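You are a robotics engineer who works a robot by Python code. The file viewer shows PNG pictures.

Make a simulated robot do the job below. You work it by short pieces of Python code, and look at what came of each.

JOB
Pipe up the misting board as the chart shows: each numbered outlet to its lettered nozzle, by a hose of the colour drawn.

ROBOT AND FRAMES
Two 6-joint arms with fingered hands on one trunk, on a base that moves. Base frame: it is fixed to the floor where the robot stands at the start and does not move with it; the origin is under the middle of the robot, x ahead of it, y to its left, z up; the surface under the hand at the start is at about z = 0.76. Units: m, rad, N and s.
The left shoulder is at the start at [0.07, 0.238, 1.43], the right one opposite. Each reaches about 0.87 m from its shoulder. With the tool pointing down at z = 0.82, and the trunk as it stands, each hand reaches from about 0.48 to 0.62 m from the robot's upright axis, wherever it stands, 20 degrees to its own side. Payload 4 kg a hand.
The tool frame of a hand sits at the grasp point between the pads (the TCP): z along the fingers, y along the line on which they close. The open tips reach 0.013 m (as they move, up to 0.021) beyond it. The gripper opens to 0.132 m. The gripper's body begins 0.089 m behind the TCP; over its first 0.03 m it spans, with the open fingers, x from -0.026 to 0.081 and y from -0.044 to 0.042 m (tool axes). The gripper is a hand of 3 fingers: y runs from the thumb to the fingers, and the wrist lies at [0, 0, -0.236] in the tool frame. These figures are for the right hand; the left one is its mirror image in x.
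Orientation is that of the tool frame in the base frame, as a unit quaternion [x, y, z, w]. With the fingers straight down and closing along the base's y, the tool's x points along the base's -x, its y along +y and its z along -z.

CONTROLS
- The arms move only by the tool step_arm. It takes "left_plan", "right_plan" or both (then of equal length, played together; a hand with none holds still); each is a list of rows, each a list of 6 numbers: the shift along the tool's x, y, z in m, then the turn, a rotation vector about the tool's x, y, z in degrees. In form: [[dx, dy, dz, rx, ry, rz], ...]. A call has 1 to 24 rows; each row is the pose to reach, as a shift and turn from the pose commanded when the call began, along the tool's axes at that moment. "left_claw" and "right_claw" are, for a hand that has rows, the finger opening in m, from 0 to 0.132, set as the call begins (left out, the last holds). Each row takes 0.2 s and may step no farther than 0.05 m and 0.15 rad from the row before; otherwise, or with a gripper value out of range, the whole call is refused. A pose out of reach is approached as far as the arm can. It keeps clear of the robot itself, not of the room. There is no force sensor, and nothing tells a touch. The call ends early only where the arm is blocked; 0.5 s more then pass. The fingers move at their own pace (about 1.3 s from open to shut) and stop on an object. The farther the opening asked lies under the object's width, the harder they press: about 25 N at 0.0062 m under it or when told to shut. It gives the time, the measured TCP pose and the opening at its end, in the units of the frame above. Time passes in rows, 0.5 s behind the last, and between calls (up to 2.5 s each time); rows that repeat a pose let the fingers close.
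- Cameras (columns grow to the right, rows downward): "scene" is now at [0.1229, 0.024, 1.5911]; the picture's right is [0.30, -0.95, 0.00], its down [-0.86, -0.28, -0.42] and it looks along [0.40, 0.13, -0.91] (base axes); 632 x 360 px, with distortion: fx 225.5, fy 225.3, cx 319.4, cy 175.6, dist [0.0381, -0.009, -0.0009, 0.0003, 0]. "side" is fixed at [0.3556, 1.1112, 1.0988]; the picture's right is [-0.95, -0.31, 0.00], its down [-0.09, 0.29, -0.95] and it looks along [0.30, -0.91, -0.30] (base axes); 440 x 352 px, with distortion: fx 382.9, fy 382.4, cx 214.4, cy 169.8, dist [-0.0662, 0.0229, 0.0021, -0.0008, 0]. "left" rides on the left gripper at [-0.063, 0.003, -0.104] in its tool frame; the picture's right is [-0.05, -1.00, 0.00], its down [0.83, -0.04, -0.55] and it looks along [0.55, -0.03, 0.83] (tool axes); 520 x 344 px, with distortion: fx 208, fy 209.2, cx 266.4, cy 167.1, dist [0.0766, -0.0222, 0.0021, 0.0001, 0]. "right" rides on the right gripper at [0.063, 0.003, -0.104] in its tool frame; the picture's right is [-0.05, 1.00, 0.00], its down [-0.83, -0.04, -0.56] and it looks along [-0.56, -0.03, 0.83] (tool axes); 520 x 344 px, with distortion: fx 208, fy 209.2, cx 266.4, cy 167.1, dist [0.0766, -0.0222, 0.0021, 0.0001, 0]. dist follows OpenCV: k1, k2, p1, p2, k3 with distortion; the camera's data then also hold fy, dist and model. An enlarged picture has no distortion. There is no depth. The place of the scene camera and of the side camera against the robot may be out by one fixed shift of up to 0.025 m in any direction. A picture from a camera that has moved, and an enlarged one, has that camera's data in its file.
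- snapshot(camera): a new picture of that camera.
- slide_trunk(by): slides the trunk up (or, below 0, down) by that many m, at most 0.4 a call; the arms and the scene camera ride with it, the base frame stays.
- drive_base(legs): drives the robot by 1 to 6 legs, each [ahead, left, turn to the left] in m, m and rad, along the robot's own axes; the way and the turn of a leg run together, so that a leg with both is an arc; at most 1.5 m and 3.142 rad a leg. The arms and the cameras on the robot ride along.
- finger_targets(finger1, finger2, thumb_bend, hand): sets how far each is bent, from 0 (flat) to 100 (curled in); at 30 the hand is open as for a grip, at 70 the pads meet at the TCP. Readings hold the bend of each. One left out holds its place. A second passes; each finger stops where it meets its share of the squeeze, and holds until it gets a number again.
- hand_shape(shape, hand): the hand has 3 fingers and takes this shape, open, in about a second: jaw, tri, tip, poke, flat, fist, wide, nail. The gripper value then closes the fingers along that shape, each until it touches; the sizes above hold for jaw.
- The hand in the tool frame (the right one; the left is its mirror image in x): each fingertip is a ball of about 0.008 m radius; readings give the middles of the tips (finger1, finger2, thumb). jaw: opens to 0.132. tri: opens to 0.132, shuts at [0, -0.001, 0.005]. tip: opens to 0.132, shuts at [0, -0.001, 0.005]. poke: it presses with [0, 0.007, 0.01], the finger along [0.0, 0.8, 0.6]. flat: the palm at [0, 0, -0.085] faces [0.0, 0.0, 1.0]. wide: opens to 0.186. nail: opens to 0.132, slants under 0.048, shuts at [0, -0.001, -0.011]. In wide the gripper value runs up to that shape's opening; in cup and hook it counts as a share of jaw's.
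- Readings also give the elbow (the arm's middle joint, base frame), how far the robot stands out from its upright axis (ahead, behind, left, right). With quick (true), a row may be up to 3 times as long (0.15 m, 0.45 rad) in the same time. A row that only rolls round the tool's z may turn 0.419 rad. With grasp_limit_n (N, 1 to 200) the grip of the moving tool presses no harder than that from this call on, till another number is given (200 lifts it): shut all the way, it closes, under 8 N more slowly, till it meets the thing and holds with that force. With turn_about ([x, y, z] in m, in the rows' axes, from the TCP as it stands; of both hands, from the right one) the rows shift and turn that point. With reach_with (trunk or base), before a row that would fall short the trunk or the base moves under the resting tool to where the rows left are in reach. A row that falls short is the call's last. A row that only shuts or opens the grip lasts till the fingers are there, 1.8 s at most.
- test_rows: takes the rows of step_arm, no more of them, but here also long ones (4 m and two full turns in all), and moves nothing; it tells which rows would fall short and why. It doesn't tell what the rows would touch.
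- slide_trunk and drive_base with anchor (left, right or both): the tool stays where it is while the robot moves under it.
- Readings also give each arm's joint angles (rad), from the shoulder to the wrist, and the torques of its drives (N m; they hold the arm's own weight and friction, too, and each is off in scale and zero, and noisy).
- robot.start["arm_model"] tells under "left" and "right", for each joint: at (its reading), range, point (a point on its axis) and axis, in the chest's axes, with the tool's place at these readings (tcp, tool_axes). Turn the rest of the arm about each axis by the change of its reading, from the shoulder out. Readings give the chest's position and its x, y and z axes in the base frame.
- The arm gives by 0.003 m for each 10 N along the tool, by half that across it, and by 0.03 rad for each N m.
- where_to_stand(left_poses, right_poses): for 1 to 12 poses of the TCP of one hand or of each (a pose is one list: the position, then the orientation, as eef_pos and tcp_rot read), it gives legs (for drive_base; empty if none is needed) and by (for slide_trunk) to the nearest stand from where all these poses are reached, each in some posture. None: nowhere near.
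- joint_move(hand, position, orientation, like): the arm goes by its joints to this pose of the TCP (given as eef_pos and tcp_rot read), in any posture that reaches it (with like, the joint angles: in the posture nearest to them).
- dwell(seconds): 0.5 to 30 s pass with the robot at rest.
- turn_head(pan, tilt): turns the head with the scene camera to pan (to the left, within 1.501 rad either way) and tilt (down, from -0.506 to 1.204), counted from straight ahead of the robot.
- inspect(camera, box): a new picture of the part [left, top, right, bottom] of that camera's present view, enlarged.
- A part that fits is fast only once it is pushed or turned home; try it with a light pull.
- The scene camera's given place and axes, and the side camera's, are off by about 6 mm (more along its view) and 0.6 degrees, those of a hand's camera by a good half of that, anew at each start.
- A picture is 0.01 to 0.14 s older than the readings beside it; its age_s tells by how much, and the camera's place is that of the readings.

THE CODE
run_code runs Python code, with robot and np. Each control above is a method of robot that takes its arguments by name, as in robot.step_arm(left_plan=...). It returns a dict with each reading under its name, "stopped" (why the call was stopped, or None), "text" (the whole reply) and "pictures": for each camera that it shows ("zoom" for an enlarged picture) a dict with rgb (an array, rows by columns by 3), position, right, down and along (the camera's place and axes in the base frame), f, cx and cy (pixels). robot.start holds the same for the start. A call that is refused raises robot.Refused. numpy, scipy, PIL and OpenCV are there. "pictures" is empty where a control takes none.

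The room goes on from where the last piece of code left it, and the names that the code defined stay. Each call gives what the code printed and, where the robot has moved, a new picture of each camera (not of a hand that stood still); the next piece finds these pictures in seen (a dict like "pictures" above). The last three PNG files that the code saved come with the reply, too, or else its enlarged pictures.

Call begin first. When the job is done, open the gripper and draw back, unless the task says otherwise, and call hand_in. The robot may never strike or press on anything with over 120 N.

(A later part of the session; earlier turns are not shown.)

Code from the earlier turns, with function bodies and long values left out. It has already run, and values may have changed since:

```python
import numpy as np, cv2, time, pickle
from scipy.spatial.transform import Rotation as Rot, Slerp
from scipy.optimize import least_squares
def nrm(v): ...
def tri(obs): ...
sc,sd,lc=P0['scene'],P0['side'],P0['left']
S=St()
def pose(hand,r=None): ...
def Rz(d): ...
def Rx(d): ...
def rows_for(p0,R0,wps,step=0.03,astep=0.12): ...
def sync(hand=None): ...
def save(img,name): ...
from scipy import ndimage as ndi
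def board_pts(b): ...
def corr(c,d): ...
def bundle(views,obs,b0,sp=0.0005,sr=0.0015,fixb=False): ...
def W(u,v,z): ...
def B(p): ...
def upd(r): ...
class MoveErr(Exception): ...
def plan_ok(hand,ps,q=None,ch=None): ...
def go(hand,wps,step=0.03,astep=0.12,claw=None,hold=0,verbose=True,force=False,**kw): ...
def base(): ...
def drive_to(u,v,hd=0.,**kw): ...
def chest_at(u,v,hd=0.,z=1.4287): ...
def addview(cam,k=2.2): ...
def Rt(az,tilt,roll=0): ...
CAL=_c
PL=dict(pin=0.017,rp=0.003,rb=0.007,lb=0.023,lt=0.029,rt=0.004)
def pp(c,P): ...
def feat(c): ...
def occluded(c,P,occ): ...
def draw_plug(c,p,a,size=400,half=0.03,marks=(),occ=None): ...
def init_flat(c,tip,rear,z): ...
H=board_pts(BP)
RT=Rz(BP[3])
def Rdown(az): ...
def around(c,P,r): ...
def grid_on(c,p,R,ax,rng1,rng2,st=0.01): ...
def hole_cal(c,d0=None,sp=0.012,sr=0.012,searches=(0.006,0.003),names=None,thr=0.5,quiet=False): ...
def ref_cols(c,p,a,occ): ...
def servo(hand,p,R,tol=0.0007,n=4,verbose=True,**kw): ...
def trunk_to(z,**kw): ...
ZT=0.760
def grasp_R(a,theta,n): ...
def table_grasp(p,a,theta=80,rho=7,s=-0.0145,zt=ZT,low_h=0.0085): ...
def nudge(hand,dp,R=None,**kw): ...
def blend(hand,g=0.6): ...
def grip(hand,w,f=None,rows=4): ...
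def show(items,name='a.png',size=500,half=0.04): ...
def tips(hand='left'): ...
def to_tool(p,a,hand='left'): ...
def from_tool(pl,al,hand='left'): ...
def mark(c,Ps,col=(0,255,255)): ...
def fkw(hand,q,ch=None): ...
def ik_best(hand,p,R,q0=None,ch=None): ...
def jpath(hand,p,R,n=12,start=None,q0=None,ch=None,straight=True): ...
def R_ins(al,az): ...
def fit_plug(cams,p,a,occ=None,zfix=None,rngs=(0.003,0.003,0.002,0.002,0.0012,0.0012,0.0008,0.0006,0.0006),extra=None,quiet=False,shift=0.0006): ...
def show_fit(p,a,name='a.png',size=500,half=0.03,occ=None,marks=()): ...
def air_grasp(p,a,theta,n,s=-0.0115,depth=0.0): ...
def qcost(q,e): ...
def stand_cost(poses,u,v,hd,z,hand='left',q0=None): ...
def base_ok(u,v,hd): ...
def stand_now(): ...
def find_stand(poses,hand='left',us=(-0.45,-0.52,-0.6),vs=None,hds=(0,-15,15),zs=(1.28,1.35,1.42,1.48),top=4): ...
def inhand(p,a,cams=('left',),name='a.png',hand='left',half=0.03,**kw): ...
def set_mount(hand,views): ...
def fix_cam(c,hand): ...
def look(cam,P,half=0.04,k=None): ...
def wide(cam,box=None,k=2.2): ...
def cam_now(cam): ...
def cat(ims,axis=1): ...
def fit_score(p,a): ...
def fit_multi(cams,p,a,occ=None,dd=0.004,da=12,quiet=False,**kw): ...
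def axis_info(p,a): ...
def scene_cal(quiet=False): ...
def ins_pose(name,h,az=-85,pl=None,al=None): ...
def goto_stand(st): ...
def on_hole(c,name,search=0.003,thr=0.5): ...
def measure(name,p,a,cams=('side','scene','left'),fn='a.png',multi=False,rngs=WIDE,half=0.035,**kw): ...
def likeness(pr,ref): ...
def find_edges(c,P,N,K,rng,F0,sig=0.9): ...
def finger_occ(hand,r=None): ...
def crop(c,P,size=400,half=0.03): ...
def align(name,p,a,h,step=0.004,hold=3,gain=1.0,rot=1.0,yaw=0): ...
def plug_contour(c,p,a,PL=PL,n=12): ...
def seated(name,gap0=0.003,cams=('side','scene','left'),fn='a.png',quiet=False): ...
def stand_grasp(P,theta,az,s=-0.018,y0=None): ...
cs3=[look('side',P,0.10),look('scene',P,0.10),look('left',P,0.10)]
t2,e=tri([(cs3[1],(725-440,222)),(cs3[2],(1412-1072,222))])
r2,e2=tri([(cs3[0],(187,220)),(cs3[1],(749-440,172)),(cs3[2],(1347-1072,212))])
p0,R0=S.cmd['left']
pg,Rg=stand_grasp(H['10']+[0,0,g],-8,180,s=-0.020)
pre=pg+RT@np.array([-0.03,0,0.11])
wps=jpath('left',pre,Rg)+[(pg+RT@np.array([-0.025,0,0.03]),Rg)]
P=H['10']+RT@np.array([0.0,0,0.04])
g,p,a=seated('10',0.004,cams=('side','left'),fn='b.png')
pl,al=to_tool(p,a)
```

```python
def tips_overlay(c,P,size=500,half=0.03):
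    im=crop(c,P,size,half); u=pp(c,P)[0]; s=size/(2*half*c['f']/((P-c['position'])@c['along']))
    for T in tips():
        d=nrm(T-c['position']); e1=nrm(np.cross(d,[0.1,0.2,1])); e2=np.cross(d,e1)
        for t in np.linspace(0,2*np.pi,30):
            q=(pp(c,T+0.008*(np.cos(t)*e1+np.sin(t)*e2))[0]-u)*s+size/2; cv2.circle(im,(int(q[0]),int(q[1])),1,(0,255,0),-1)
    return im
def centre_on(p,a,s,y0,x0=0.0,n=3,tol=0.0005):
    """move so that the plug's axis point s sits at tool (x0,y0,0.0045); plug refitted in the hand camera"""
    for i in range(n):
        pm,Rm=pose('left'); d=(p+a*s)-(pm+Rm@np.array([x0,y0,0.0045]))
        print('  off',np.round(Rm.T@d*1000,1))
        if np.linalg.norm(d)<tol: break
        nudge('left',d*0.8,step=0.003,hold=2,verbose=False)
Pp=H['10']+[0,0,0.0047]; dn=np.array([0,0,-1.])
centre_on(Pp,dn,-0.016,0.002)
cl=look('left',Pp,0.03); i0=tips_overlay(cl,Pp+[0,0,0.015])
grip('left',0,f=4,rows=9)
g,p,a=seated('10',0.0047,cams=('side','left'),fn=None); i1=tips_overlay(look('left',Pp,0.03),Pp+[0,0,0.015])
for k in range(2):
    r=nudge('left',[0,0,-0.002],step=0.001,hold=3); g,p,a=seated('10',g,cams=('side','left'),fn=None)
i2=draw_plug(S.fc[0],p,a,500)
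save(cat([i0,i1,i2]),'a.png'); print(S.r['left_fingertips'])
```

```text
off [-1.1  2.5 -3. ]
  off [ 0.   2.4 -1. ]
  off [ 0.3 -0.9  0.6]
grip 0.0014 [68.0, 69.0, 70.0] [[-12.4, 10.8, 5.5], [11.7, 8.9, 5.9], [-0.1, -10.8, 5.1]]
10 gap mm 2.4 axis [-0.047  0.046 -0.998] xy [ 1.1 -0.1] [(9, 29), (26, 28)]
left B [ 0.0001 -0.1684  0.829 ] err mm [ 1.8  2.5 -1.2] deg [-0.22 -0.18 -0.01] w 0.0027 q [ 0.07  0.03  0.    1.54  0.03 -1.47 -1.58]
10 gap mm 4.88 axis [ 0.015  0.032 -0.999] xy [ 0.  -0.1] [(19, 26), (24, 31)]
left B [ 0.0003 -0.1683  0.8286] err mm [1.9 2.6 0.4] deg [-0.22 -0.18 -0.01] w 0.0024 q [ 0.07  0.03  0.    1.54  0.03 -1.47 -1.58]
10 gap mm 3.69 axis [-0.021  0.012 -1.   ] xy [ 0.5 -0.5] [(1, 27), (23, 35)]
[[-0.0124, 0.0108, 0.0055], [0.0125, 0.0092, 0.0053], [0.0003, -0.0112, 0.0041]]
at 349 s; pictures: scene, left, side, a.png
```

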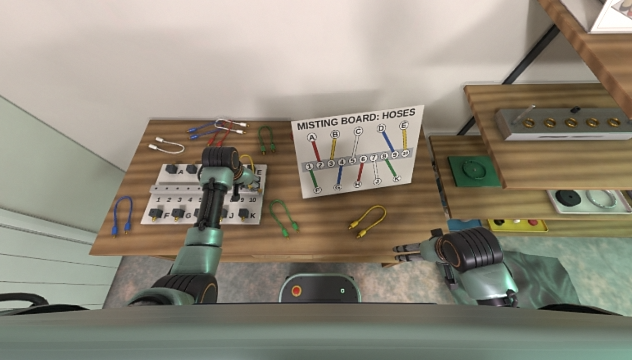

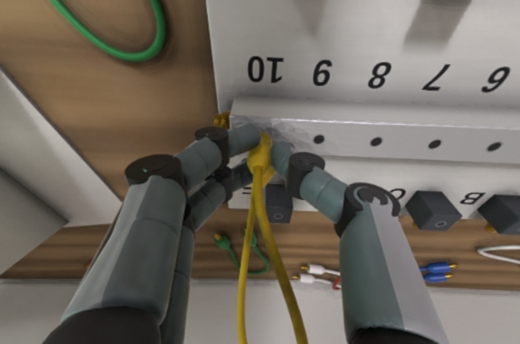

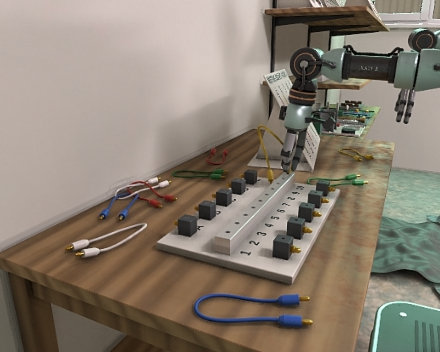

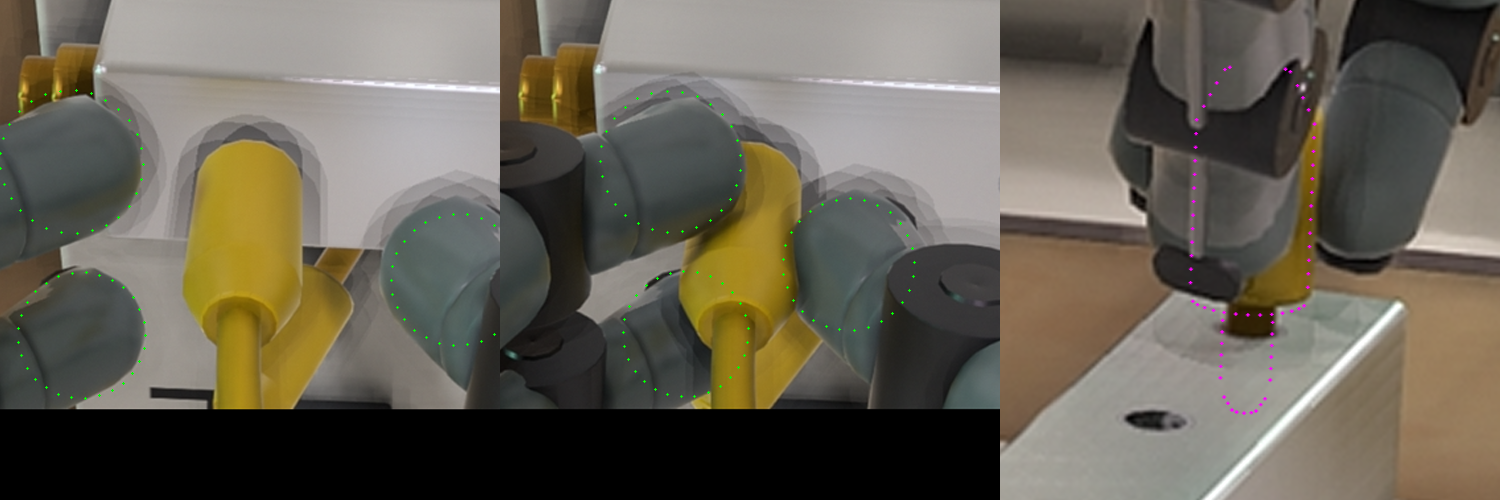

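```python
def gap_strip(name,w=260):
    c=look('side',H[name]+[0,0,0.004],0.03); P=H[name]+[0,0,0.004]; im=crop(c,P,w,0.013); u=pp(c,P)[0]; s=w/(2*0.013*c['f']/((P-c['position'])@c['along']))
    e1=nrm((c['position']-P)*[1,1,0])
    for g in range(0,11,2):
        q=(pp(c,H[name]+e1*0.007+[0,0,g*0.001])[0]-u)*s+w/2
        cv2.line(im,(int(q[0])-5,int(q[1])),(int(q[0])+5,int(q[1])),(0,255,255),1); cv2.putText(im,str(g),(int(q[0])+38,int(q[1])+4),0,0.35,(0,255,255))
    return im
ims=[gap_strip('10')]
for k in range(5):
    r=nudge('left',[0,0,0.002],step=0.001,hold=3); ims.append(gap_strip('10'))
save(cat(ims),'a.png'); print(S.r['left_fingertips'])
```

```text
left B [ 0.0003 -0.1683  0.8288] err mm [ 1.9  2.6 -1.4] deg [-0.22 -0.18 -0.01] w 0.0023 q [ 0.07  0.03  0.    1.54  0.03 -1.47 -1.58]
left B [ 0.     -0.1683  0.8293] err mm [ 1.6  2.6 -2.9] deg [-0.11 -0.06 -0.01] w 0.002 q [ 0.07  0.03  0.    1.54  0.03 -1.48 -1.58]
left B [-0.0001 -0.1686  0.8312] err mm [ 1.6  2.4 -3. ] deg [-0.11 -0.06 -0.01] w 0.0021 q [ 0.07  0.03  0.    1.54  0.03 -1.48 -1.58]
left B [ 0.0003 -0.1695  0.8324] err mm [ 1.9  1.4 -3.8] deg [-0.11 -0.06 -0.01] w 0.0005 q [ 0.07  0.02  0.    1.56  0.03 -1.48 -1.58]
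left B [ 0.001  -0.1689  0.8359] err mm [ 2.6  2.  -2.3] deg [-0.11 -0.06 -0.01] w 0.0004 q [ 0.07  0.02  0.    1.56  0.03 -1.49 -1.58]
[[-0.0124, 0.0108, 0.0055], [0.0125, 0.0092, 0.0053], [-0.0004, -0.0116, 0.0051]]
at 355 s; pictures: scene, left, side, a.png
```

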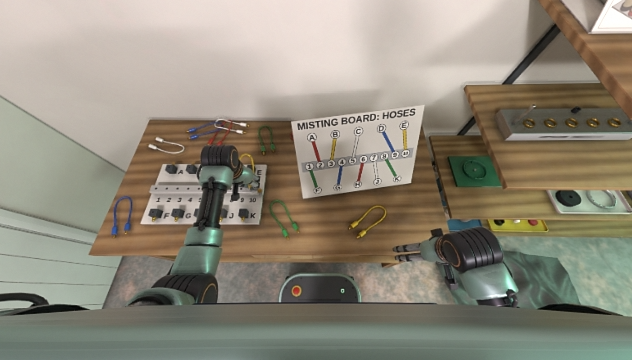

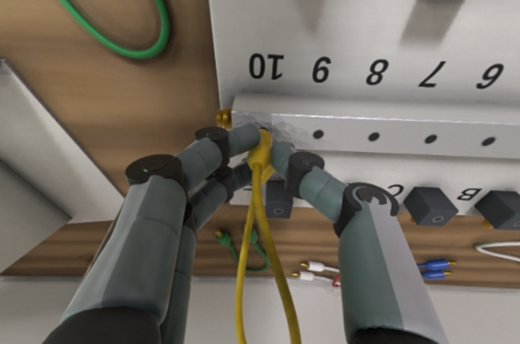

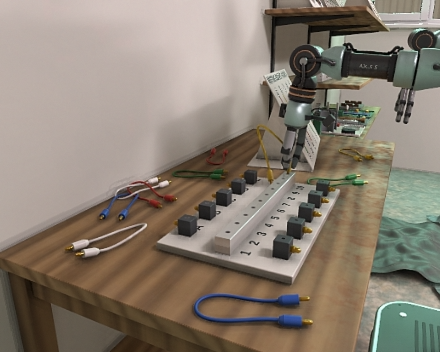

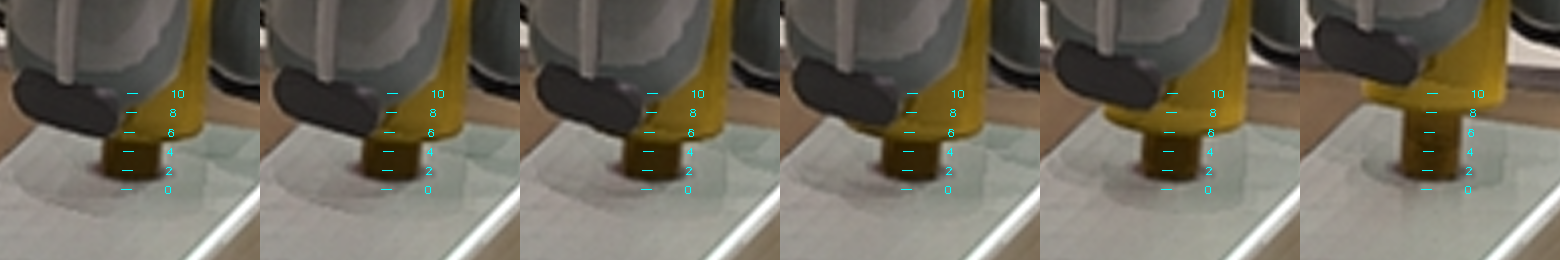

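```python
grip('left',0,f=12,rows=6)
ims=[gap_strip('10')]
for k in range(7):
    r=nudge('left',[0,0,-0.0025],step=0.001,hold=3); ims.append(gap_strip('10')); print('   ',S.r['left_joint torques'],np.round(np.array(S.r['left_fingertips'])*1000,1).tolist())
    if (pose('left')[0]-S.cmd['left'][0])[2]>0.008: break
save(cat([cat(ims[:4]),cat(ims[4:])],0),'a.png')
```

```text
grip 0.0016 [69.0, 70.0, 70.0] [[-12.0, 10.2, 6.3], [11.8, 7.0, 5.6], [0.4, -10.6, 4.3]]
left B [ 0.0012 -0.1687  0.8339] err mm [ 2.8  2.2 -1.8] deg [-0.11 -0.06 -0.01] w 0.0016 q [ 0.07  0.02  0.    1.56  0.03 -1.48 -1.58]
    [7.81, -1.13, 0.2, 4.58, 0.03, 0.06, -0.03] [[-12.0, 10.2, 6.3], [11.8, 7.0, 5.6], [0.4, -10.6, 4.3]]
left B [-0.0005 -0.1689  0.8347] err mm [1.1 2.  1.5] deg [-0.11 -0.06 -0.01] w 0.0017 q [ 0.07  0.02  0.    1.55  0.03 -1.48 -1.58]
    [6.89, -1.39, 0.12, 3.39, 0.15, 0.0, -0.02] [[-12.0, 10.2, 6.3], [12.6, 6.4, 3.2], [0.2, -9.2, 3.7]]
left B [-0.0001 -0.1694  0.8325] err mm [1.5 1.5 1.8] deg [-0.22 -0.18 -0.01] w 0.0017 q [ 0.07  0.03  0.    1.55  0.03 -1.48 -1.58]
    [6.23, -0.79, 0.36, 2.67, 0.07, -0.07, -0.05] [[-12.0, 10.2, 6.3], [12.6, 6.4, 3.2], [0.2, -9.2, 3.7]]
left B [ 0.0003 -0.1695  0.832 ] err mm [1.9 1.4 3.8] deg [-0.09 -0.28 -0.12] w 0.0012 q [ 0.07  0.03  0.    1.55  0.03 -1.47 -1.58]
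    [5.54, -1.31, 0.34, 1.92, 0.15, -0.06, -0.03] [[-11.4, 9.8, 5.3], [11.7, 7.3, 4.5], [0.2, -9.2, 3.7]]
left B [ 0.0002 -0.1686  0.8311] err mm [1.8 2.3 5.4] deg [ 0.03 -0.39 -0.11] w 0.0012 q [ 0.07  0.02  0.    1.54  0.03 -1.47 -1.58]
    [4.5, -2.48, 0.21, 0.76, 0.45, -0.03, -0.01] [[-11.8, 8.9, 4.4], [11.7, 7.3, 4.5], [0.2, -9.8, 4.3]]
left B [ 0.0017 -0.1691  0.8303] err mm [3.4 1.8 7.1] deg [-0.08 -0.51 -0.  ] w 0.002 q [ 0.08  0.03  0.    1.53  0.03 -1.46 -1.58]
    [3.84, -1.73, 0.28, -0.05, 0.38, 0.1, -0.03] [[-12.1, 10.6, 4.7], [11.7, 7.3, 4.5], [0.2, -9.8, 4.3]]
left B [ 0.0006 -0.1687  0.8283] err mm [2.2 2.3 7.6] deg [ 0.03 -0.5   0.01] w 0.0024 q [ 0.08  0.03  0.    1.53  0.03 -1.46 -1.58]
    [3.37, -3.02, 0.42, -0.51, 0.58, 0.11, -0.04] [[-12.1, 10.6, 4.7], [12.4, 6.1, 3.7], [0.2, -9.8, 4.3]]
at 367 s; pictures: scene, left, side, a.png
```

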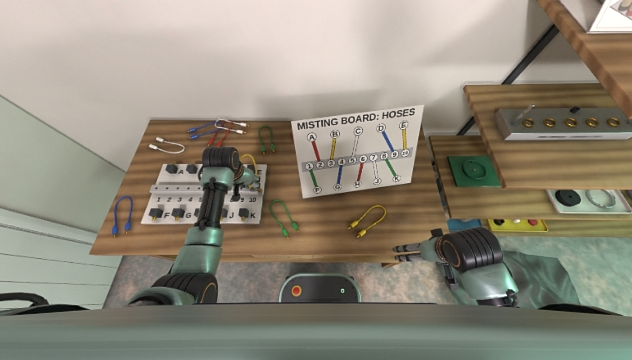

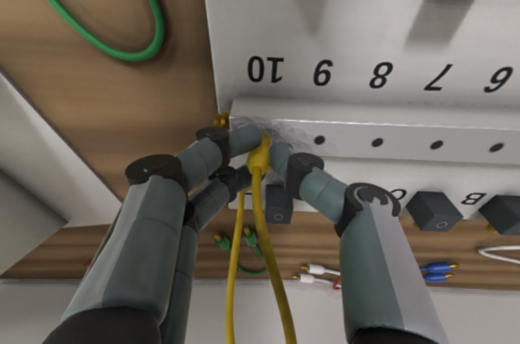

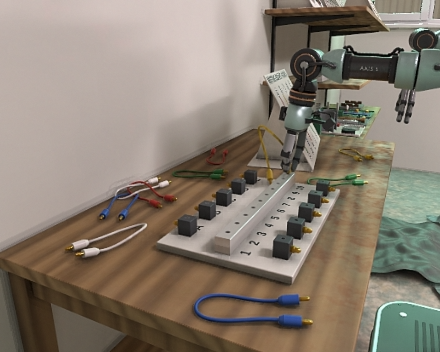

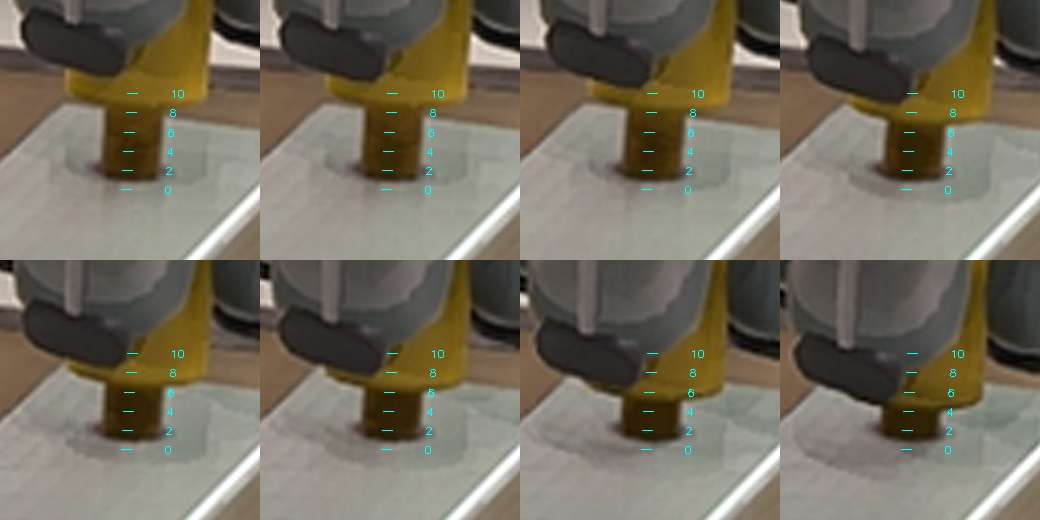

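```python
ims=[]
for k in range(4):
    r=nudge('left',[0,0,-0.0025],step=0.001,hold=3,**({'grasp_limit_n':16} if k==0 else {})); ims.append(gap_strip('10')); print('   ',S.r['left_joint torques'],np.round(np.array(S.r['left_fingertips'])*1000,1).tolist())
    if (pose('left')[0]-S.cmd['left'][0])[2]>0.016: break
save(cat(ims),'a.png')
```

```text
left B [ 0.0003 -0.1683  0.8233] err mm [1.9 2.6 5.1] deg [ 0.02 -0.16 -0.11] w 0.0032 q [ 0.08  0.03  0.    1.51  0.03 -1.45 -1.58]
    [4.84, -2.68, 0.32, 1.01, 0.65, 0.29, -0.02] [[-12.1, 10.6, 4.7], [11.9, 5.2, 3.0], [-0.5, -8.4, 2.9]]
left B [ 0.0003 -0.1683  0.8231] err mm [1.9 2.6 7.4] deg [ 0.03 -0.39 -0.11] w 0.0033 q [ 0.08  0.03  0.    1.51  0.03 -1.44 -1.58]
    [3.89, -2.58, 0.26, -0.32, 0.7, 0.42, -0.02] [[-12.1, 10.6, 4.7], [11.9, 5.2, 3.0], [-0.5, -8.4, 2.9]]
left B [ 0.0008 -0.1671  0.8229] err mm [2.4 3.8 9.7] deg [ 0.04 -0.5  -0.11] w 0.0038 q [ 0.08  0.03  0.    1.5   0.03 -1.44 -1.58]
    [2.94, -3.21, 0.39, -1.69, 0.85, 0.54, -0.02] [[-12.1, 10.6, 4.7], [12.2, 4.8, 3.3], [-0.5, -8.4, 2.9]]
left B [ 0.0009 -0.1684  0.8223] err mm [ 2.6  2.5 11.6] deg [-0.07 -0.51 -0.12] w 0.0038 q [ 0.08  0.03  0.    1.5   0.03 -1.44 -1.58]
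    [2.11, -2.9, 0.3, -2.23, 0.73, 0.59, -0.03] [[-12.1, 10.6, 4.7], [12.1, 3.1, 3.3], [-0.5, -8.4, 2.9]]
at 372 s; pictures: scene, left, side, a.png
```

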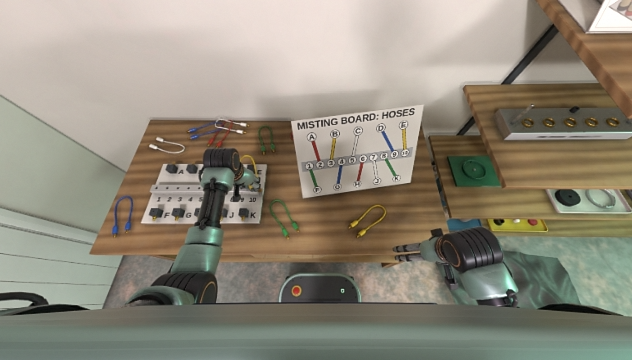

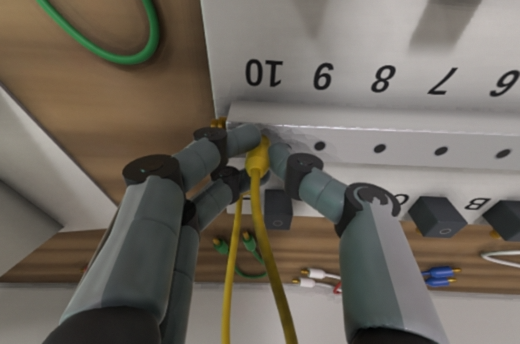

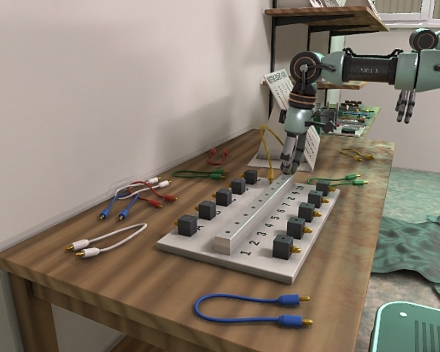

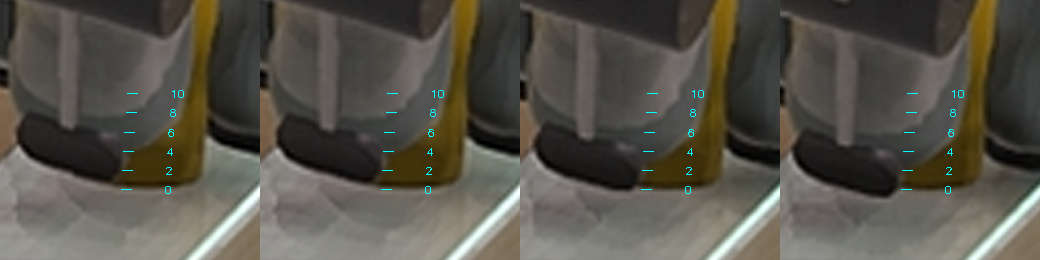

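```python
ims=[]
nudge('left',[0,0,0.012],step=0.002,hold=2); ims.append(gap_strip('10')); print('   ',S.r['left_joint torques'])
nudge('left',[0,0,0.005],step=0.001,hold=3); ims.append(gap_strip('10')); print('   ',S.r['left_joint torques'])
nudge('left',[0,0,-0.003],step=0.001,hold=1)
grip('left',0.028); sync('left')
go('left',[(S.cmd['left'][0]+RT@np.array([-0.01,0,0.018]),S.cmd['left'][1]),(S.cmd['left'][0]+RT@np.array([-0.05,0,0.06]),S.cmd['left'][1])],step=0.01,hold=3)
ims.append(gap_strip('10')); save(cat(ims),'b.png')
g,p,a=seated('10',0.0005,fn=None)
P=H['10']+RT@np.array([0.04,0,0.02]); cs3=[look('side',P,0.08),look('scene',P,0.08),look('left',P,0.06)]; save(cat([c['rgb'] for c in cs3]),'a.png')
```

```text
left B [-0.0003 -0.1674  0.8229] err mm [1.3 3.5 0.2] deg [-0.   -0.05  0.  ] w 0.0033 q [ 0.08  0.03  0.    1.51  0.03 -1.45 -1.58]
    [7.87, -3.61, 0.31, 3.52, 0.86, 0.29, -0.03]
left B [-0.0003 -0.166   0.8236] err mm [ 1.3  5.  -4.1] deg [0.11 0.07 0.01] w 0.0019 q [ 0.07  0.03  0.    1.52  0.03 -1.46 -1.58]
    [9.37, -2.06, 0.21, 6.1, 0.45, -0.05, -0.03]
left B [-0.0003 -0.1662  0.8233] err mm [ 1.3  4.8 -1.4] deg [ 0.11 -0.04  0.01] w 0.0022 q [ 0.07  0.03  0.    1.52  0.03 -1.45 -1.58]
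grip 0.028 [62.0, 62.0, 62.0] [[-12.3, 22.1, 5.0], [12.1, 22.5, 5.0], [0.5, -23.5, 4.0]]
left B [-0.0495 -0.1691  0.8817] err mm [-0.8 -1.  -2. ] deg [0. 0. 0.] w 0.028 q [-0.08  0.04  0.    1.87  0.04 -1.65 -1.57]
10 gap mm 0.16 axis [ 0.032  0.017 -0.999] xy [-0.3  0.5] [(36, 36), (34, 38)]
at 381 s; pictures: scene, left, side, b.png, a.png
```

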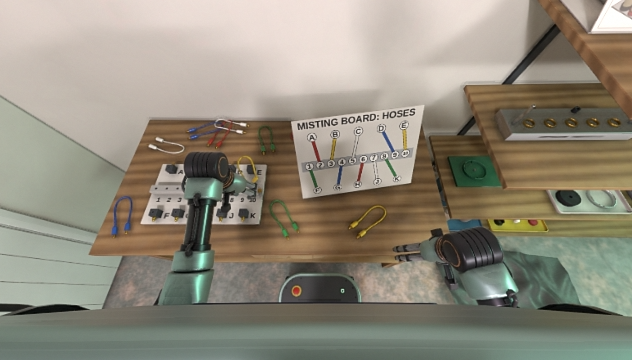

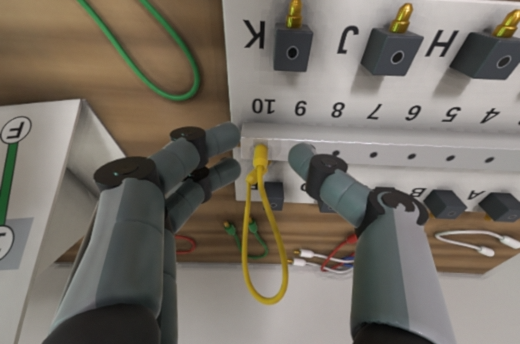

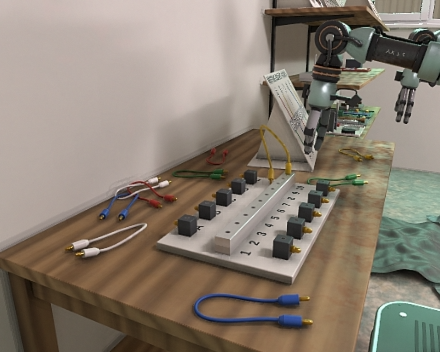

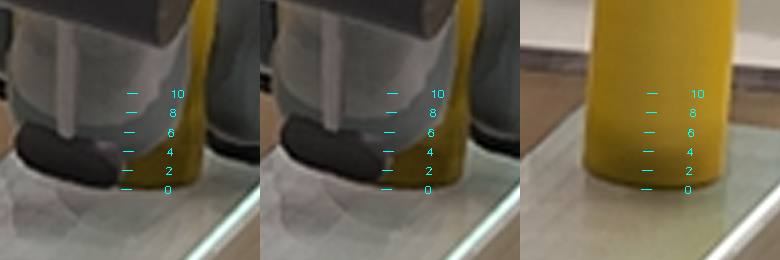

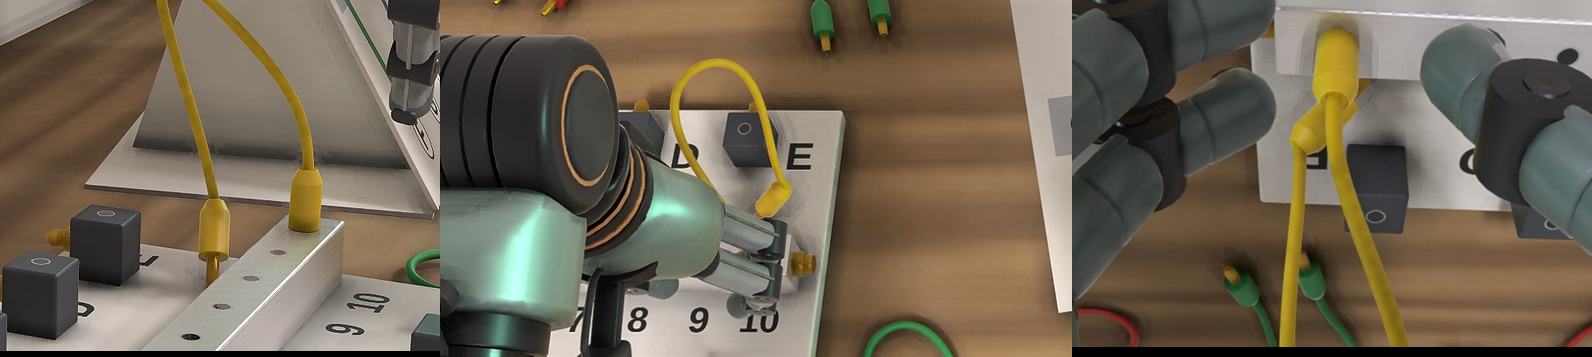

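```python
src18=r'''
def hand_spheres(w=0.024,hand='left',shape='jaw'):
    yt=0.0075+w/2; out=[]; sx=-1 if hand=='left' else 1
    for x,sg,zt in[(-0.012,1,0.005),(0.012,1,0.005),(0,-1,0.004)]:
        if shape=='nail':
            t=np.array([x,sg*yt,-0.0115]); J=[t,t+[0,sg*0.019,-0.004],t+[0,sg*0.036,-0.028]]; nl=[0,-sg*0.002,0.006]
        else:
            t=np.array([x,sg*yt,zt])
            J=[t,t+[0,0.014,-0.015],np.array([x,0.045+0.4*(yt-0.015),-0.042])] if sg>0 else [t,t+[0,-0.009,-0.018],np.array([0,-0.046-0.4*(yt-0.015),-0.043])]
            nl=[0,sg*(0.001 if sg>0 else 0.003),0.0065]
        J.append(np.array([x,sg*0.032,-0.09]))
        for k,(r0,r1) in enumerate([(0.008,0.0098),(0.0098,0.0115),(0.0115,0.012)]):
            for s in np.linspace(0,1,4 if k<2 else 6): out.append(np.r_[J[k]*(1-s)+J[k+1]*s,r0+(r1-r0)*s])
        for dx in(-0.003,0.003): out.append(np.r_[t+nl+[dx,0,0],0.003])
    for y in(-0.019,0,0.019):
        for z in(-0.112,-0.13): out.append([0,y,z,0.029])
    for z in(-0.15,-0.17,-0.19): out.append([0,0,z,0.034])
    out.append([0,0,-0.236,0.058])
    for z in(-0.11,-0.128): out.append([-sx*0.034,0,z,0.011])
    out+= [[sx*0.068,0,-0.117,0.016],[sx*0.045,0,-0.12,0.008],[sx*0.05,0,-0.142,0.006]]
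    return np.array(out,float)
BOX=[((0,0,0.768),(0.119,0.208,0.008)),((0,0,0.79),(0.013,0.191,0.0162)),((0,-0.198,0.791),(0.007,0.008,0.007))]
for n_ in 'ABCDEFGHJK':
    b_=B(H[n_]); BOX.append(((b_[0],b_[1],0.79),(0.0128,0.0128,0.0162))); BOX.append(((b_[0]+np.sign(b_[0])*0.021,b_[1],0.79),(0.009,0.005,0.005)))
CHART=dict(o=np.array([-0.04,-0.345]),ang=-8)
HOSES={}
def world_dist(X,skip=()):
    """distance of points (board frame) to the hard things"""
    d=np.minimum(X[:,2]-ZT,0.335-X[:,0]); 
    off=np.maximum(-0.235-X[:,0],X[:,1]-0.36); d=np.minimum(np.where(off>0,np.hypot(np.maximum(X[:,2]-ZT,0),off),X[:,2]-ZT),0.335-X[:,0])
    for c,h in BOX:
        q=np.abs(X-c)-h; d=np.minimum(d,np.linalg.norm(np.maximum(q,0),axis=1)+np.minimum(q.max(1),0))
    for n in FILLED:
        if n in skip: continue
        q=X-B(H[n]); d=np.minimum(d,np.hypot(np.hypot(q[:,0],q[:,1]),np.maximum(q[:,2]-0.022,0))-0.007)
    q=chart_dist(X); return np.minimum(d,q)
def chart_dist(X):
    Y=np.c_[(X[:,:2]-CH['o'])@CH['R'],X[:,2]-ZT]
    ds=[-Y[:,0]*CH['n1'][0]*-1+Y[:,2]*CH['n1'][1],(Y[:,0]-CH['d'])*CH['n2'][0]+Y[:,2]*CH['n2'][1],Y[:,1],-Y[:,1]-CH['w'],Y[:,2]-CH['h']]
    return np.max(ds,0)
def clearance(p,R,w=0.024,skip=(),shape='jaw',hand='left',sp=None):
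    sp=hand_spheres(w,hand,shape) if sp is None else sp; X=B(p+sp[:,:3]@R.T); d=world_dist(X,skip)-sp[:,3]
    return d.min(),int(d.argmin())
def hose_clear(p,R,pts,w=0.024,hand='left',sp=None):
    if len(pts)==0: return 1.
    sp=hand_spheres(w,hand) if sp is None else sp; X=p+sp[:,:3]@R.T
    return (np.linalg.norm(X[:,None]-np.asarray(pts)[None],axis=2)-sp[:,3:4]-0.0025).min()
'''
cS=corr(sc,CAL['scene']); cD=corr(sd,CAL['side'])
pts=[B(tri([(cS,a_),(cD,b_)])[0]) for a_,b_ in [((354,125),(264,76)),((505,158),(284,70)),((337,197),(315,169))]]; print(pts)
print(B([0.6472,0.5769,0.7748]))
cc_=wide('scene',[280,90,440,210],k=3.5); save(cc_['rgb'],'b.png')
r2,e2=tri([(cs3[0],(215,198)),(cs3[1],(782-440,184)),(cs3[2],(1298-1072,143))]); t2,e=tri([(cs3[0],(213,290)),(cs3[2],(1366-1072,75))]); print(B(r2),e2,B(t2),e,np.linalg.norm(r2-t2))
a=nrm(t2-r2); p=r2+a*0.028; oc=finger_occ('left')
p,a=fit_multi([look(k,p,0.03) for k in('side','scene','left')],p,a,occ=oc); show_fit(p,a,occ=oc); P2=(p,a)
```

```text
[array([ 0.1241, -0.3243,  1.0243]), array([ 0.197 , -0.7471,  1.0214]), array([-0.0246, -0.351 ,  0.7728])]
[0.1191 0.2043 0.7748]
[ 0.0452 -0.1833  0.8095] [0.001, 0.0011, 0.0019] [ 0.037  -0.1583  0.7746] [0.0005, 0.0005] 0.04367102566879339
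score 6.48 plug B [ 0.0402 -0.1671  0.7872] axis [-0.197  0.605 -0.771] inl [(47, 67), (38, 39), (37, 68)] shift [[-0.2, 0.1], [-0.2, -0.1]]
at 381 s; pictures: b.png, a.png
```

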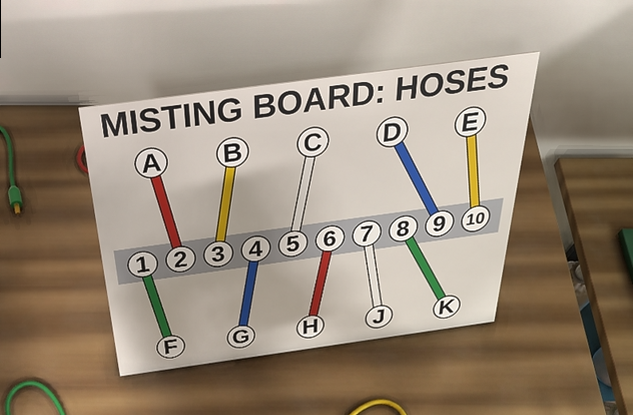

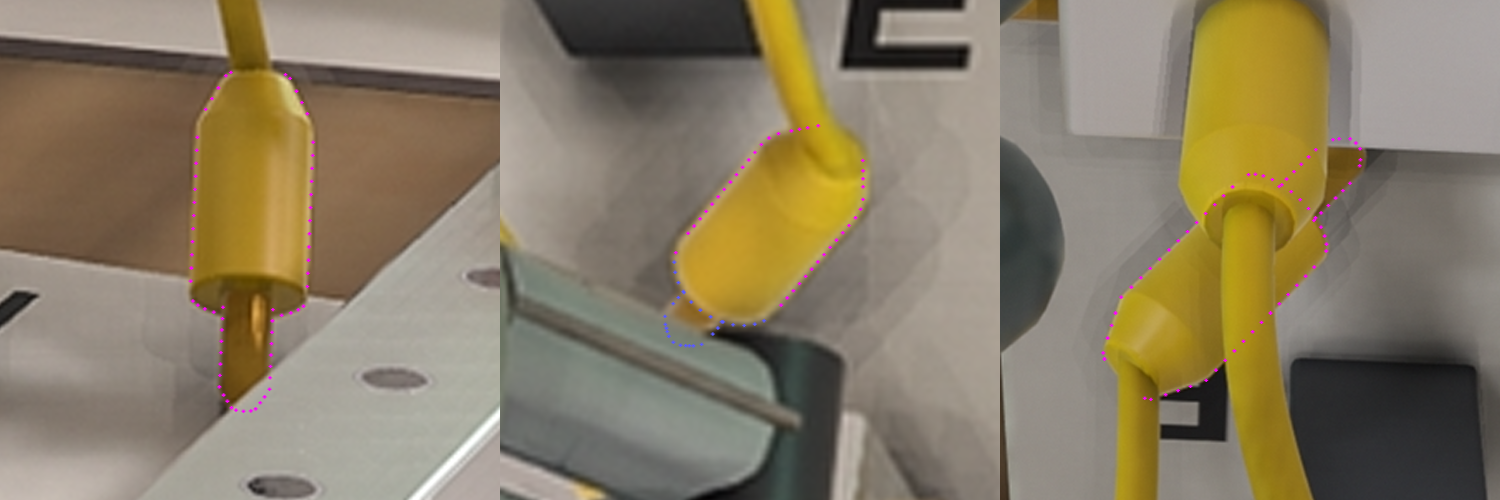

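```python
src18b=r'''
CH=dict(o=np.array([-0.035,-0.335]),R=np.array([[0.985,-0.170],[0.170,0.985]]),d=0.19,w=0.45,h=0.27)
def chart_dist(X):
    Y=np.c_[(X[:,:2]-CH['o'])@CH['R'],X[:,2]-ZT]
    return np.max([-0.86*Y[:,0]+0.51*Y[:,2],Y[:,0]-CH['d'],Y[:,1],-Y[:,1]-CH['w'],Y[:,2]-CH['h']],0)
from scipy.interpolate import CubicSpline
def spline(pts,n=40):
    pts=np.asarray(pts); t=np.r_[0,np.cumsum(np.linalg.norm(np.diff(pts,axis=0),axis=1))]
    return CubicSpline(t,pts,bc_type='natural')(np.linspace(0,t[-1],n))
def hose_mask(c,col):
    I=cv2.GaussianBlur(c['rgb'],(0,0),0.7); hsv=cv2.cvtColor(I,cv2.COLOR_RGB2HSV).astype(int); h,s,v=hsv[...,0],hsv[...,1],hsv[...,2]
    m={'yellow':(h>=20)&(h<=34)&(s>150)&(v>60),'red':((h<=5)|(h>=172))&(s>130)&(v>50),'green':(h>=48)&(h<=78)&(s>105)&(v>35),
       'blue':(h>=103)&(h<=122)&(s>115)&(v>45),'white':(s<45)&(v>140)}[col]
    return m
def fit_hose(cams,col,pts,L=0.232,n=24,occ=None):
    X=spline(pts,n); DT=[]
    for c in cams:
        m=hose_mask(c,col); DT.append(ndi.gaussian_filter(ndi.distance_transform_edt(~m)-0.7*ndi.distance_transform_edt(m),1.0))
    A,Bq=X[0].copy(),X[-1].copy()
    for sc_ in(0.012,0.006,0.003):
        vis=[~occluded(c,X,occ) for c in cams]
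        def f(x):
            Y=np.vstack([A,x.reshape(-1,3),Bq]); r=[(np.linalg.norm(np.diff(Y,axis=0),axis=1)-L/(n-1))/0.001,(np.diff(Y,3,axis=0)/0.002).ravel()]
            for c,D,vi in zip(cams,DT,vis):
                q=pp(c,Y); h,w=D.shape; ins=(q[:,0]>0)&(q[:,0]<w-1)&(q[:,1]>0)&(q[:,1]<h-1)
                d=ndi.map_coordinates(D,[q[:,1],q[:,0]],order=1,mode='nearest')*((Y-c['position'])@c['along'])/c['f']+0.002
                r.append(np.sqrt(np.log1p((np.maximum(d,0)/sc_)**2))*3*ins*vi)
            return np.concatenate(r)
        s=least_squares(f,X[1:-1].ravel(),x_scale=0.003,max_nfev=25,diff_step=None); X=np.vstack([A,s.x.reshape(-1,3),Bq])
    return spline(X,48)
def grasp_pose(p,a,theta,phi,s,y0=None,skew=0.):
    """theta: lean of the tool z from the pin direction (camera side up for theta>0); phi: turn about the plug"""
    ref=np.array([0,0,1.]) if abs(a[2])<0.6 else -RT[:,0]
    n=Rot.from_rotvec(-a*np.radians(phi)).apply(nrm(ref-a*(ref@a))); R=grasp_R(a,theta,n)@Rx(skew); t=np.radians(theta)
    if y0 is None: y0=0.5*(14.2-np.sqrt(14.2**2-(12*np.cos(t))**2))/1000*0.8
    return p+a*s-R@np.array([0,y0,0.0045]),R
def all_hose(skip=()): 
    L=[v for k,v in HOSES.items() if k not in skip]; return np.vstack(L) if L else np.zeros((0,3))
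def search_grasp(p,a,thetas,s_of,w=0.022,skews=(0,),hose=None,top=12,skip=(),back=0.04,dphi=15):
    out=[]; sp=hand_spheres(w); oth=all_hose()
    for th in thetas:
        for sk in skews:
            for phi in range(-180,180,dphi):
                pg,Rg=grasp_pose(p,a,th,phi,s_of(th),skew=sk)
                c=min(clearance(pg-Rg[:,2]*b,Rg,sp=sp,skip=skip)[0] for b in(0,0.01,back/2,back))
                hc=hose_clear(pg,Rg,hose,sp=sp) if hose is not None else 1; ho=hose_clear(pg,Rg,oth,sp=sp)
                out.append((min(c,0.004)*1000+min(hc,0.004)*250+min(ho,0.004)*150-abs(sk)*0.05,c,hc,ho,th,phi,sk,pg,Rg))
    out.sort(key=lambda t:-t[0])
    for o in out[:top]: print('th %d phi %d skew %d'%o[4:7],'clear %.1f own hose %.1f others %.1f'%(o[1]*1000,o[2]*1000,min(o[3],0.099)*1000),'z',np.round(o[8][:,2]@RT,2),'y',np.round(o[8][:,1]@RT,2))
    return out
'''
open('lib18.py','w').write(src18+src18b); exec(src18+src18b)
Pm=W(0.05,-0.16,0.87); cs3=[look('side',Pm,0.09),look('scene',Pm,0.09),wide('left',[200,130,330,320],k=1.7)]
p,a=P2; top1=H['10']+[0,0,0.028]
hs=fit_hose(cs3,'yellow',[top1,top1+[0,0,0.02],W(0.03,-0.155,0.895),W(0.07,-0.16,0.915),W(0.06,-0.18,0.86),p-a*0.028],occ=finger_occ('left'))
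save(cat([mark(c,hs[::2]) for c in cs3]),'a.png'); print(B(hs[::6]))
G=search_grasp(p,a,[-30,-15,0,15,30,45,60],lambda th:-0.017+abs(th)*0.00007,hose=hs[:-3],skews=(0,15,-15),top=25)
```

```text
[[-0.     -0.171   0.8341]
 [ 0.0057 -0.1665  0.8642]
 [ 0.0205 -0.1553  0.8895]
 [ 0.0415 -0.149   0.9114]
 [ 0.0668 -0.1632  0.917 ]
 [ 0.0723 -0.1802  0.8931]
 [ 0.0634 -0.1835  0.8633]
 [ 0.0528 -0.1824  0.8338]]
th -15 phi 165 skew 0 clear 3.7 own hose 3.2 others 99.0 z [ 0.05  0.56 -0.82] y [-0.25 -0.79 -0.56]
th -15 phi -180 skew -15 clear 6.6 own hose 9.6 others 99.0 z [ 0.06  0.39 -0.92] y [-0.02 -0.92 -0.39]
th 15 phi 0 skew 15 clear 5.4 own hose 2.6 others 99.0 z [ 0.06  0.39 -0.92] y [0.02 0.92 0.39]
th -15 phi -165 skew -15 clear 3.9 own hose 0.9 others 99.0 z [ 0.12  0.46 -0.88] y [ 0.23 -0.88 -0.42]
th 30 phi -30 skew 0 clear 3.7 own hose -2.2 others 99.0 z [ 0.25  0.38 -0.89] y [0.49 0.74 0.46]
th -15 phi 165 skew -15 clear 2.5 own hose 1.9 others 99.0 z [-0.01  0.34 -0.94] y [-0.26 -0.91 -0.32]
th 15 phi 15 skew 15 clear 4.5 own hose -4.2 others 99.0 z [ 0.12  0.46 -0.88] y [-0.23  0.88  0.42]
th 30 phi -15 skew 15 clear 6.1 own hose -4.9 others 99.0 z [ 0.23  0.26 -0.94] y [0.32 0.89 0.32]
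th 45 phi -15 skew 15 clear 4.9 own hose -5.5 others 99.0 z [ 0.45  0.15 -0.88] y [0.38 0.86 0.34]
th -30 phi -15 skew 15 clear 1.5 own hose 10.6 others 99.0 z [-0.69  0.34 -0.64] y [0.08 0.91 0.4 ]
th 30 phi -15 skew 0 clear 1.4 own hose 1.2 others 99.0 z [ 0.3   0.48 -0.82] y [0.25 0.79 0.56]
th 30 phi -30 skew 15 clear 2.5 own hose -0.3 others 99.0 z [ 0.12  0.18 -0.98] y [0.54 0.82 0.21]
th 30 phi 0 skew 15 clear 4.2 own hose -8.0 others 99.0 z [ 0.31  0.36 -0.88] y [0.08 0.91 0.4 ]
th -30 phi -180 skew -15 clear 2.6 own hose -2.9 others 99.0 z [ 0.31  0.36 -0.88] y [-0.08 -0.91 -0.4 ]
th -30 phi 165 skew -15 clear 0.9 own hose 3.0 others 99.0 z [ 0.23  0.26 -0.94] y [-0.32 -0.89 -0.32]
th -30 phi 165 skew 0 clear -0.1 own hose 9.2 others 99.0 z [ 0.3   0.48 -0.82] y [-0.25 -0.79 -0.56]
th -30 phi -180 skew 0 clear -0.2 own hose 4.4 others 99.0 z [ 0.32  0.59 -0.75] y [ 0.   -0.79 -0.62]
th 15 phi -30 skew 0 clear 2.7 own hose -8.3 others 99.0 z [ 0.03  0.51 -0.86] y [0.49 0.74 0.46]
th -30 phi 15 skew 15 clear 3.4 own hose -8.3 others 99.0 z [-0.56  0.16 -0.81] y [-0.41  0.8   0.44]
th 30 phi -135 skew 0 clear 2.7 own hose -10.2 others 99.0 z [-0.52  0.2  -0.83] y [ 0.69 -0.47 -0.55]
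th 15 phi -15 skew 0 clear 1.9 own hose -8.5 others 99.0 z [ 0.05  0.56 -0.82] y [0.25 0.79 0.56]
th -15 phi -150 skew -15 clear 2.1 own hose -6.3 others 99.0 z [ 0.16  0.53 -0.83] y [ 0.47 -0.78 -0.41]
th -30 phi 45 skew 0 clear 1.6 own hose -7.8 others 99.0 z [-0.52  0.2  -0.83] y [-0.69  0.47  0.55]
th 30 phi 0 skew 0 clear 0.1 own hose -3.2 others 99.0 z [ 0.32  0.59 -0.75] y [0.   0.79 0.62]
th 15 phi -15 skew 15 clear 1.8 own hose -7.0 others 99.0 z [-0.01  0.34 -0.94] y [0.26 0.91 0.32]
at 381 s; pictures: a.png
```

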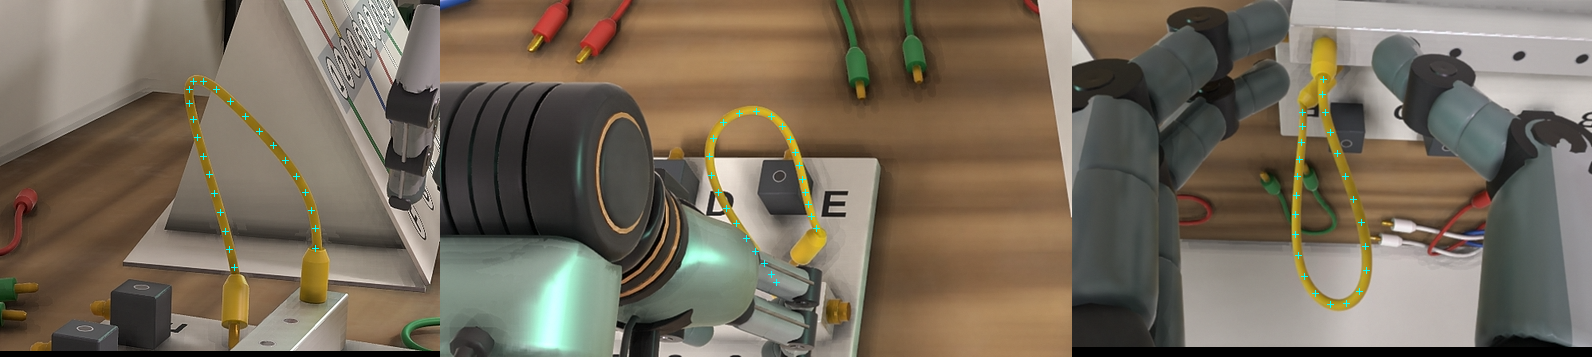

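```python
src19=r'''
def best_approach(pg,Rg,hose,w=0.024,L=0.10,skip=()):
    sp=hand_spheres(w); oth=all_hose(); best=None
    for dx in(0,0.4,-0.4,0.9,-0.9,2,-2):
        for dy in(0,0.3,-0.3):
            for L1 in(0.0,0.015):
                d=Rg@nrm([dx,dy,-1]); P1=pg-Rg[:,2]*L1; pts=[pg+(P1-pg)*t for t in(0,0.5)]+[P1+d*t for t in np.arange(0,L,0.008)]
                c=min(clearance(x,Rg,sp=sp,skip=skip)[0] for x in pts); hc=min(hose_clear(x,Rg,hose,sp=sp) for x in pts); ho=min(hose_clear(x,Rg,oth,sp=sp) for x in pts)
                s=min(c,0.004)*1000+min(hc,0.006)*300+min(ho,0.004)*150-0.1*abs(dx)-0.3*abs(dy)
                if best is None or s>best[0]: best=(s,c,hc,ho,dx,dy,L1,[P1+d*L,P1,pg])
    return best
def rank_grasps(p,a,cands,hose,w=0.024,top=8):
    own=np.vstack([hose]+[[p+a*s+0.0045*np.array(e)] for s in(-0.022,-0.012,-0.002) for e in[(1,0,0),(-1,0,0),(0,1,0),(0,-1,0),(0,0,1),(0,0,-1)]])
    out=[]
    for g in cands:
        b=best_approach(g[7],g[8],own,w); out.append((b[0]-abs(g[6])*0.04,g,b))
    out.sort(key=lambda t:-t[0])
    for i,(s,g,b) in enumerate(out[:top]): print(i,'th %d phi %d skew %d'%g[4:7],'clear %.1f own %.1f others %.1f'%(b[1]*1000,b[2]*1000,min(b[3],.099)*1000),'appr',b[4:7],'z',np.round(g[8][:,2]@RT,2),'y',np.round(g[8][:,1]@RT,2))
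    return out
'''
open('lib19.py','w').write(src19); exec(src19)
G=search_grasp(p,a,[-35,-25,-15,0,15,25,35],lambda th:-0.016+abs(th)*0.00005,hose=hs[:-3],skews=(0,10,-10),top=0,dphi=10)
t0=time.time(); RG=rank_grasps(p,a,G[:30],hs[:-2],top=10); print(time.time()-t0)
```

```text
0 th -15 phi -180 skew -10 clear 4.5 own 4.9 others 99.0 appr (0, 0, 0.015) z [ 0.06  0.47 -0.88] y [-0.01 -0.88 -0.47]
1 th -15 phi 170 skew -10 clear 3.9 own 4.6 others 99.0 appr (-0.4, 0, 0.015) z [ 0.03  0.43 -0.9 ] y [-0.18 -0.88 -0.43]
2 th -25 phi 170 skew -10 clear 3.9 own 4.0 others 99.0 appr (0, 0.3, 0.015) z [ 0.2  0.4 -0.9] y [-0.21 -0.88 -0.43]
3 th -15 phi 170 skew 0 clear 3.0 own 4.6 others 99.0 appr (-0.4, 0.3, 0.0) z [ 0.06  0.58 -0.81] y [-0.17 -0.8  -0.58]
4 th -25 phi 170 skew 0 clear 1.8 own 5.3 others 99.0 appr (-0.4, 0, 0.015) z [ 0.23  0.54 -0.81] y [-0.17 -0.8  -0.58]
5 th -15 phi -170 skew -10 clear 2.7 own 2.7 others 99.0 appr (0, 0, 0.015) z [ 0.09  0.51 -0.86] y [ 0.16 -0.86 -0.49]
6 th -25 phi -180 skew -10 clear 2.0 own 3.6 others 99.0 appr (0, 0.3, 0.0) z [ 0.23  0.45 -0.86] y [-0.04 -0.88 -0.48]
7 th -15 phi 160 skew 0 clear 2.4 own -0.3 others 99.0 appr (-0.4, 0, 0.015) z [ 0.05  0.54 -0.84] y [-0.34 -0.78 -0.53]
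8 th 15 phi 0 skew 10 clear 2.8 own -0.5 others 99.0 appr (0, 0.3, 0.015) z [ 0.06  0.47 -0.88] y [0.01 0.88 0.47]
9 th 15 phi -10 skew 10 clear 3.6 own -3.8 others 99.0 appr (0.4, 0, 0.0) z [ 0.03  0.43 -0.9 ] y [0.18 0.88 0.43]
12.750957727432251
at 381 s; pictures: none, as the robot has not moved
```

```python
s_,g_,b_=RG[0]; pg,Rg=g_[7],g_[8]; ap=b_[7]
pl,al=Rg.T@(p-pg),Rg.T@a; print(pl,al)
def ins_near(name,h,R0,pl,al,yaw=0):
    a=R0@al; ax=np.cross(a,[0,0,-1.]); s=np.linalg.norm(ax); R=Rz(yaw)@Rot.from_rotvec(ax/s*np.arctan2(s,-a[2])).as_matrix()@R0
    return H[name]+np.array([0,0,h])-R@(pl+al*PL['pin']),R
pi_,Ri=ins_near('E',0,Rg,pl,al); print(Ri[:,2]@RT,Ri[:,1]@RT)
st=find_stand([(ap[0],Rg),(pg,Rg),(pi_,Ri)],us=(-0.48,-0.52),vs=(-0.3,-0.36,-0.42,-0.5),hds=(-15,-25),zs=(1.34,1.40))
```

```text
[-0.0039 -0.0002  0.019 ] [-0.2588 -0.1677  0.9513]
[ 0.2662 -0.1557 -0.9513] [ 0.0229 -0.9856  0.1677]
0.42 0.0 (-0.48, -0.5, -15.0, 1.4) [-0.06  0.7   0.    1.36  0.86 -1.07 -1.45]
0.5 0.0 (-0.52, -0.5, -15.0, 1.4) [ 0.11  0.64  0.    1.18  0.82 -1.1  -1.55]
0.57 0.08 (-0.52, -0.42, -25.0, 1.4) [-0.16  0.76  0.    1.42  0.85 -1.   -1.22]
0.57 0.0 (-0.48, -0.5, -25.0, 1.4) [-0.43  0.99  0.    1.43  1.14 -0.77 -1.28]
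at 381 s; pictures: none, as the robot has not moved
```

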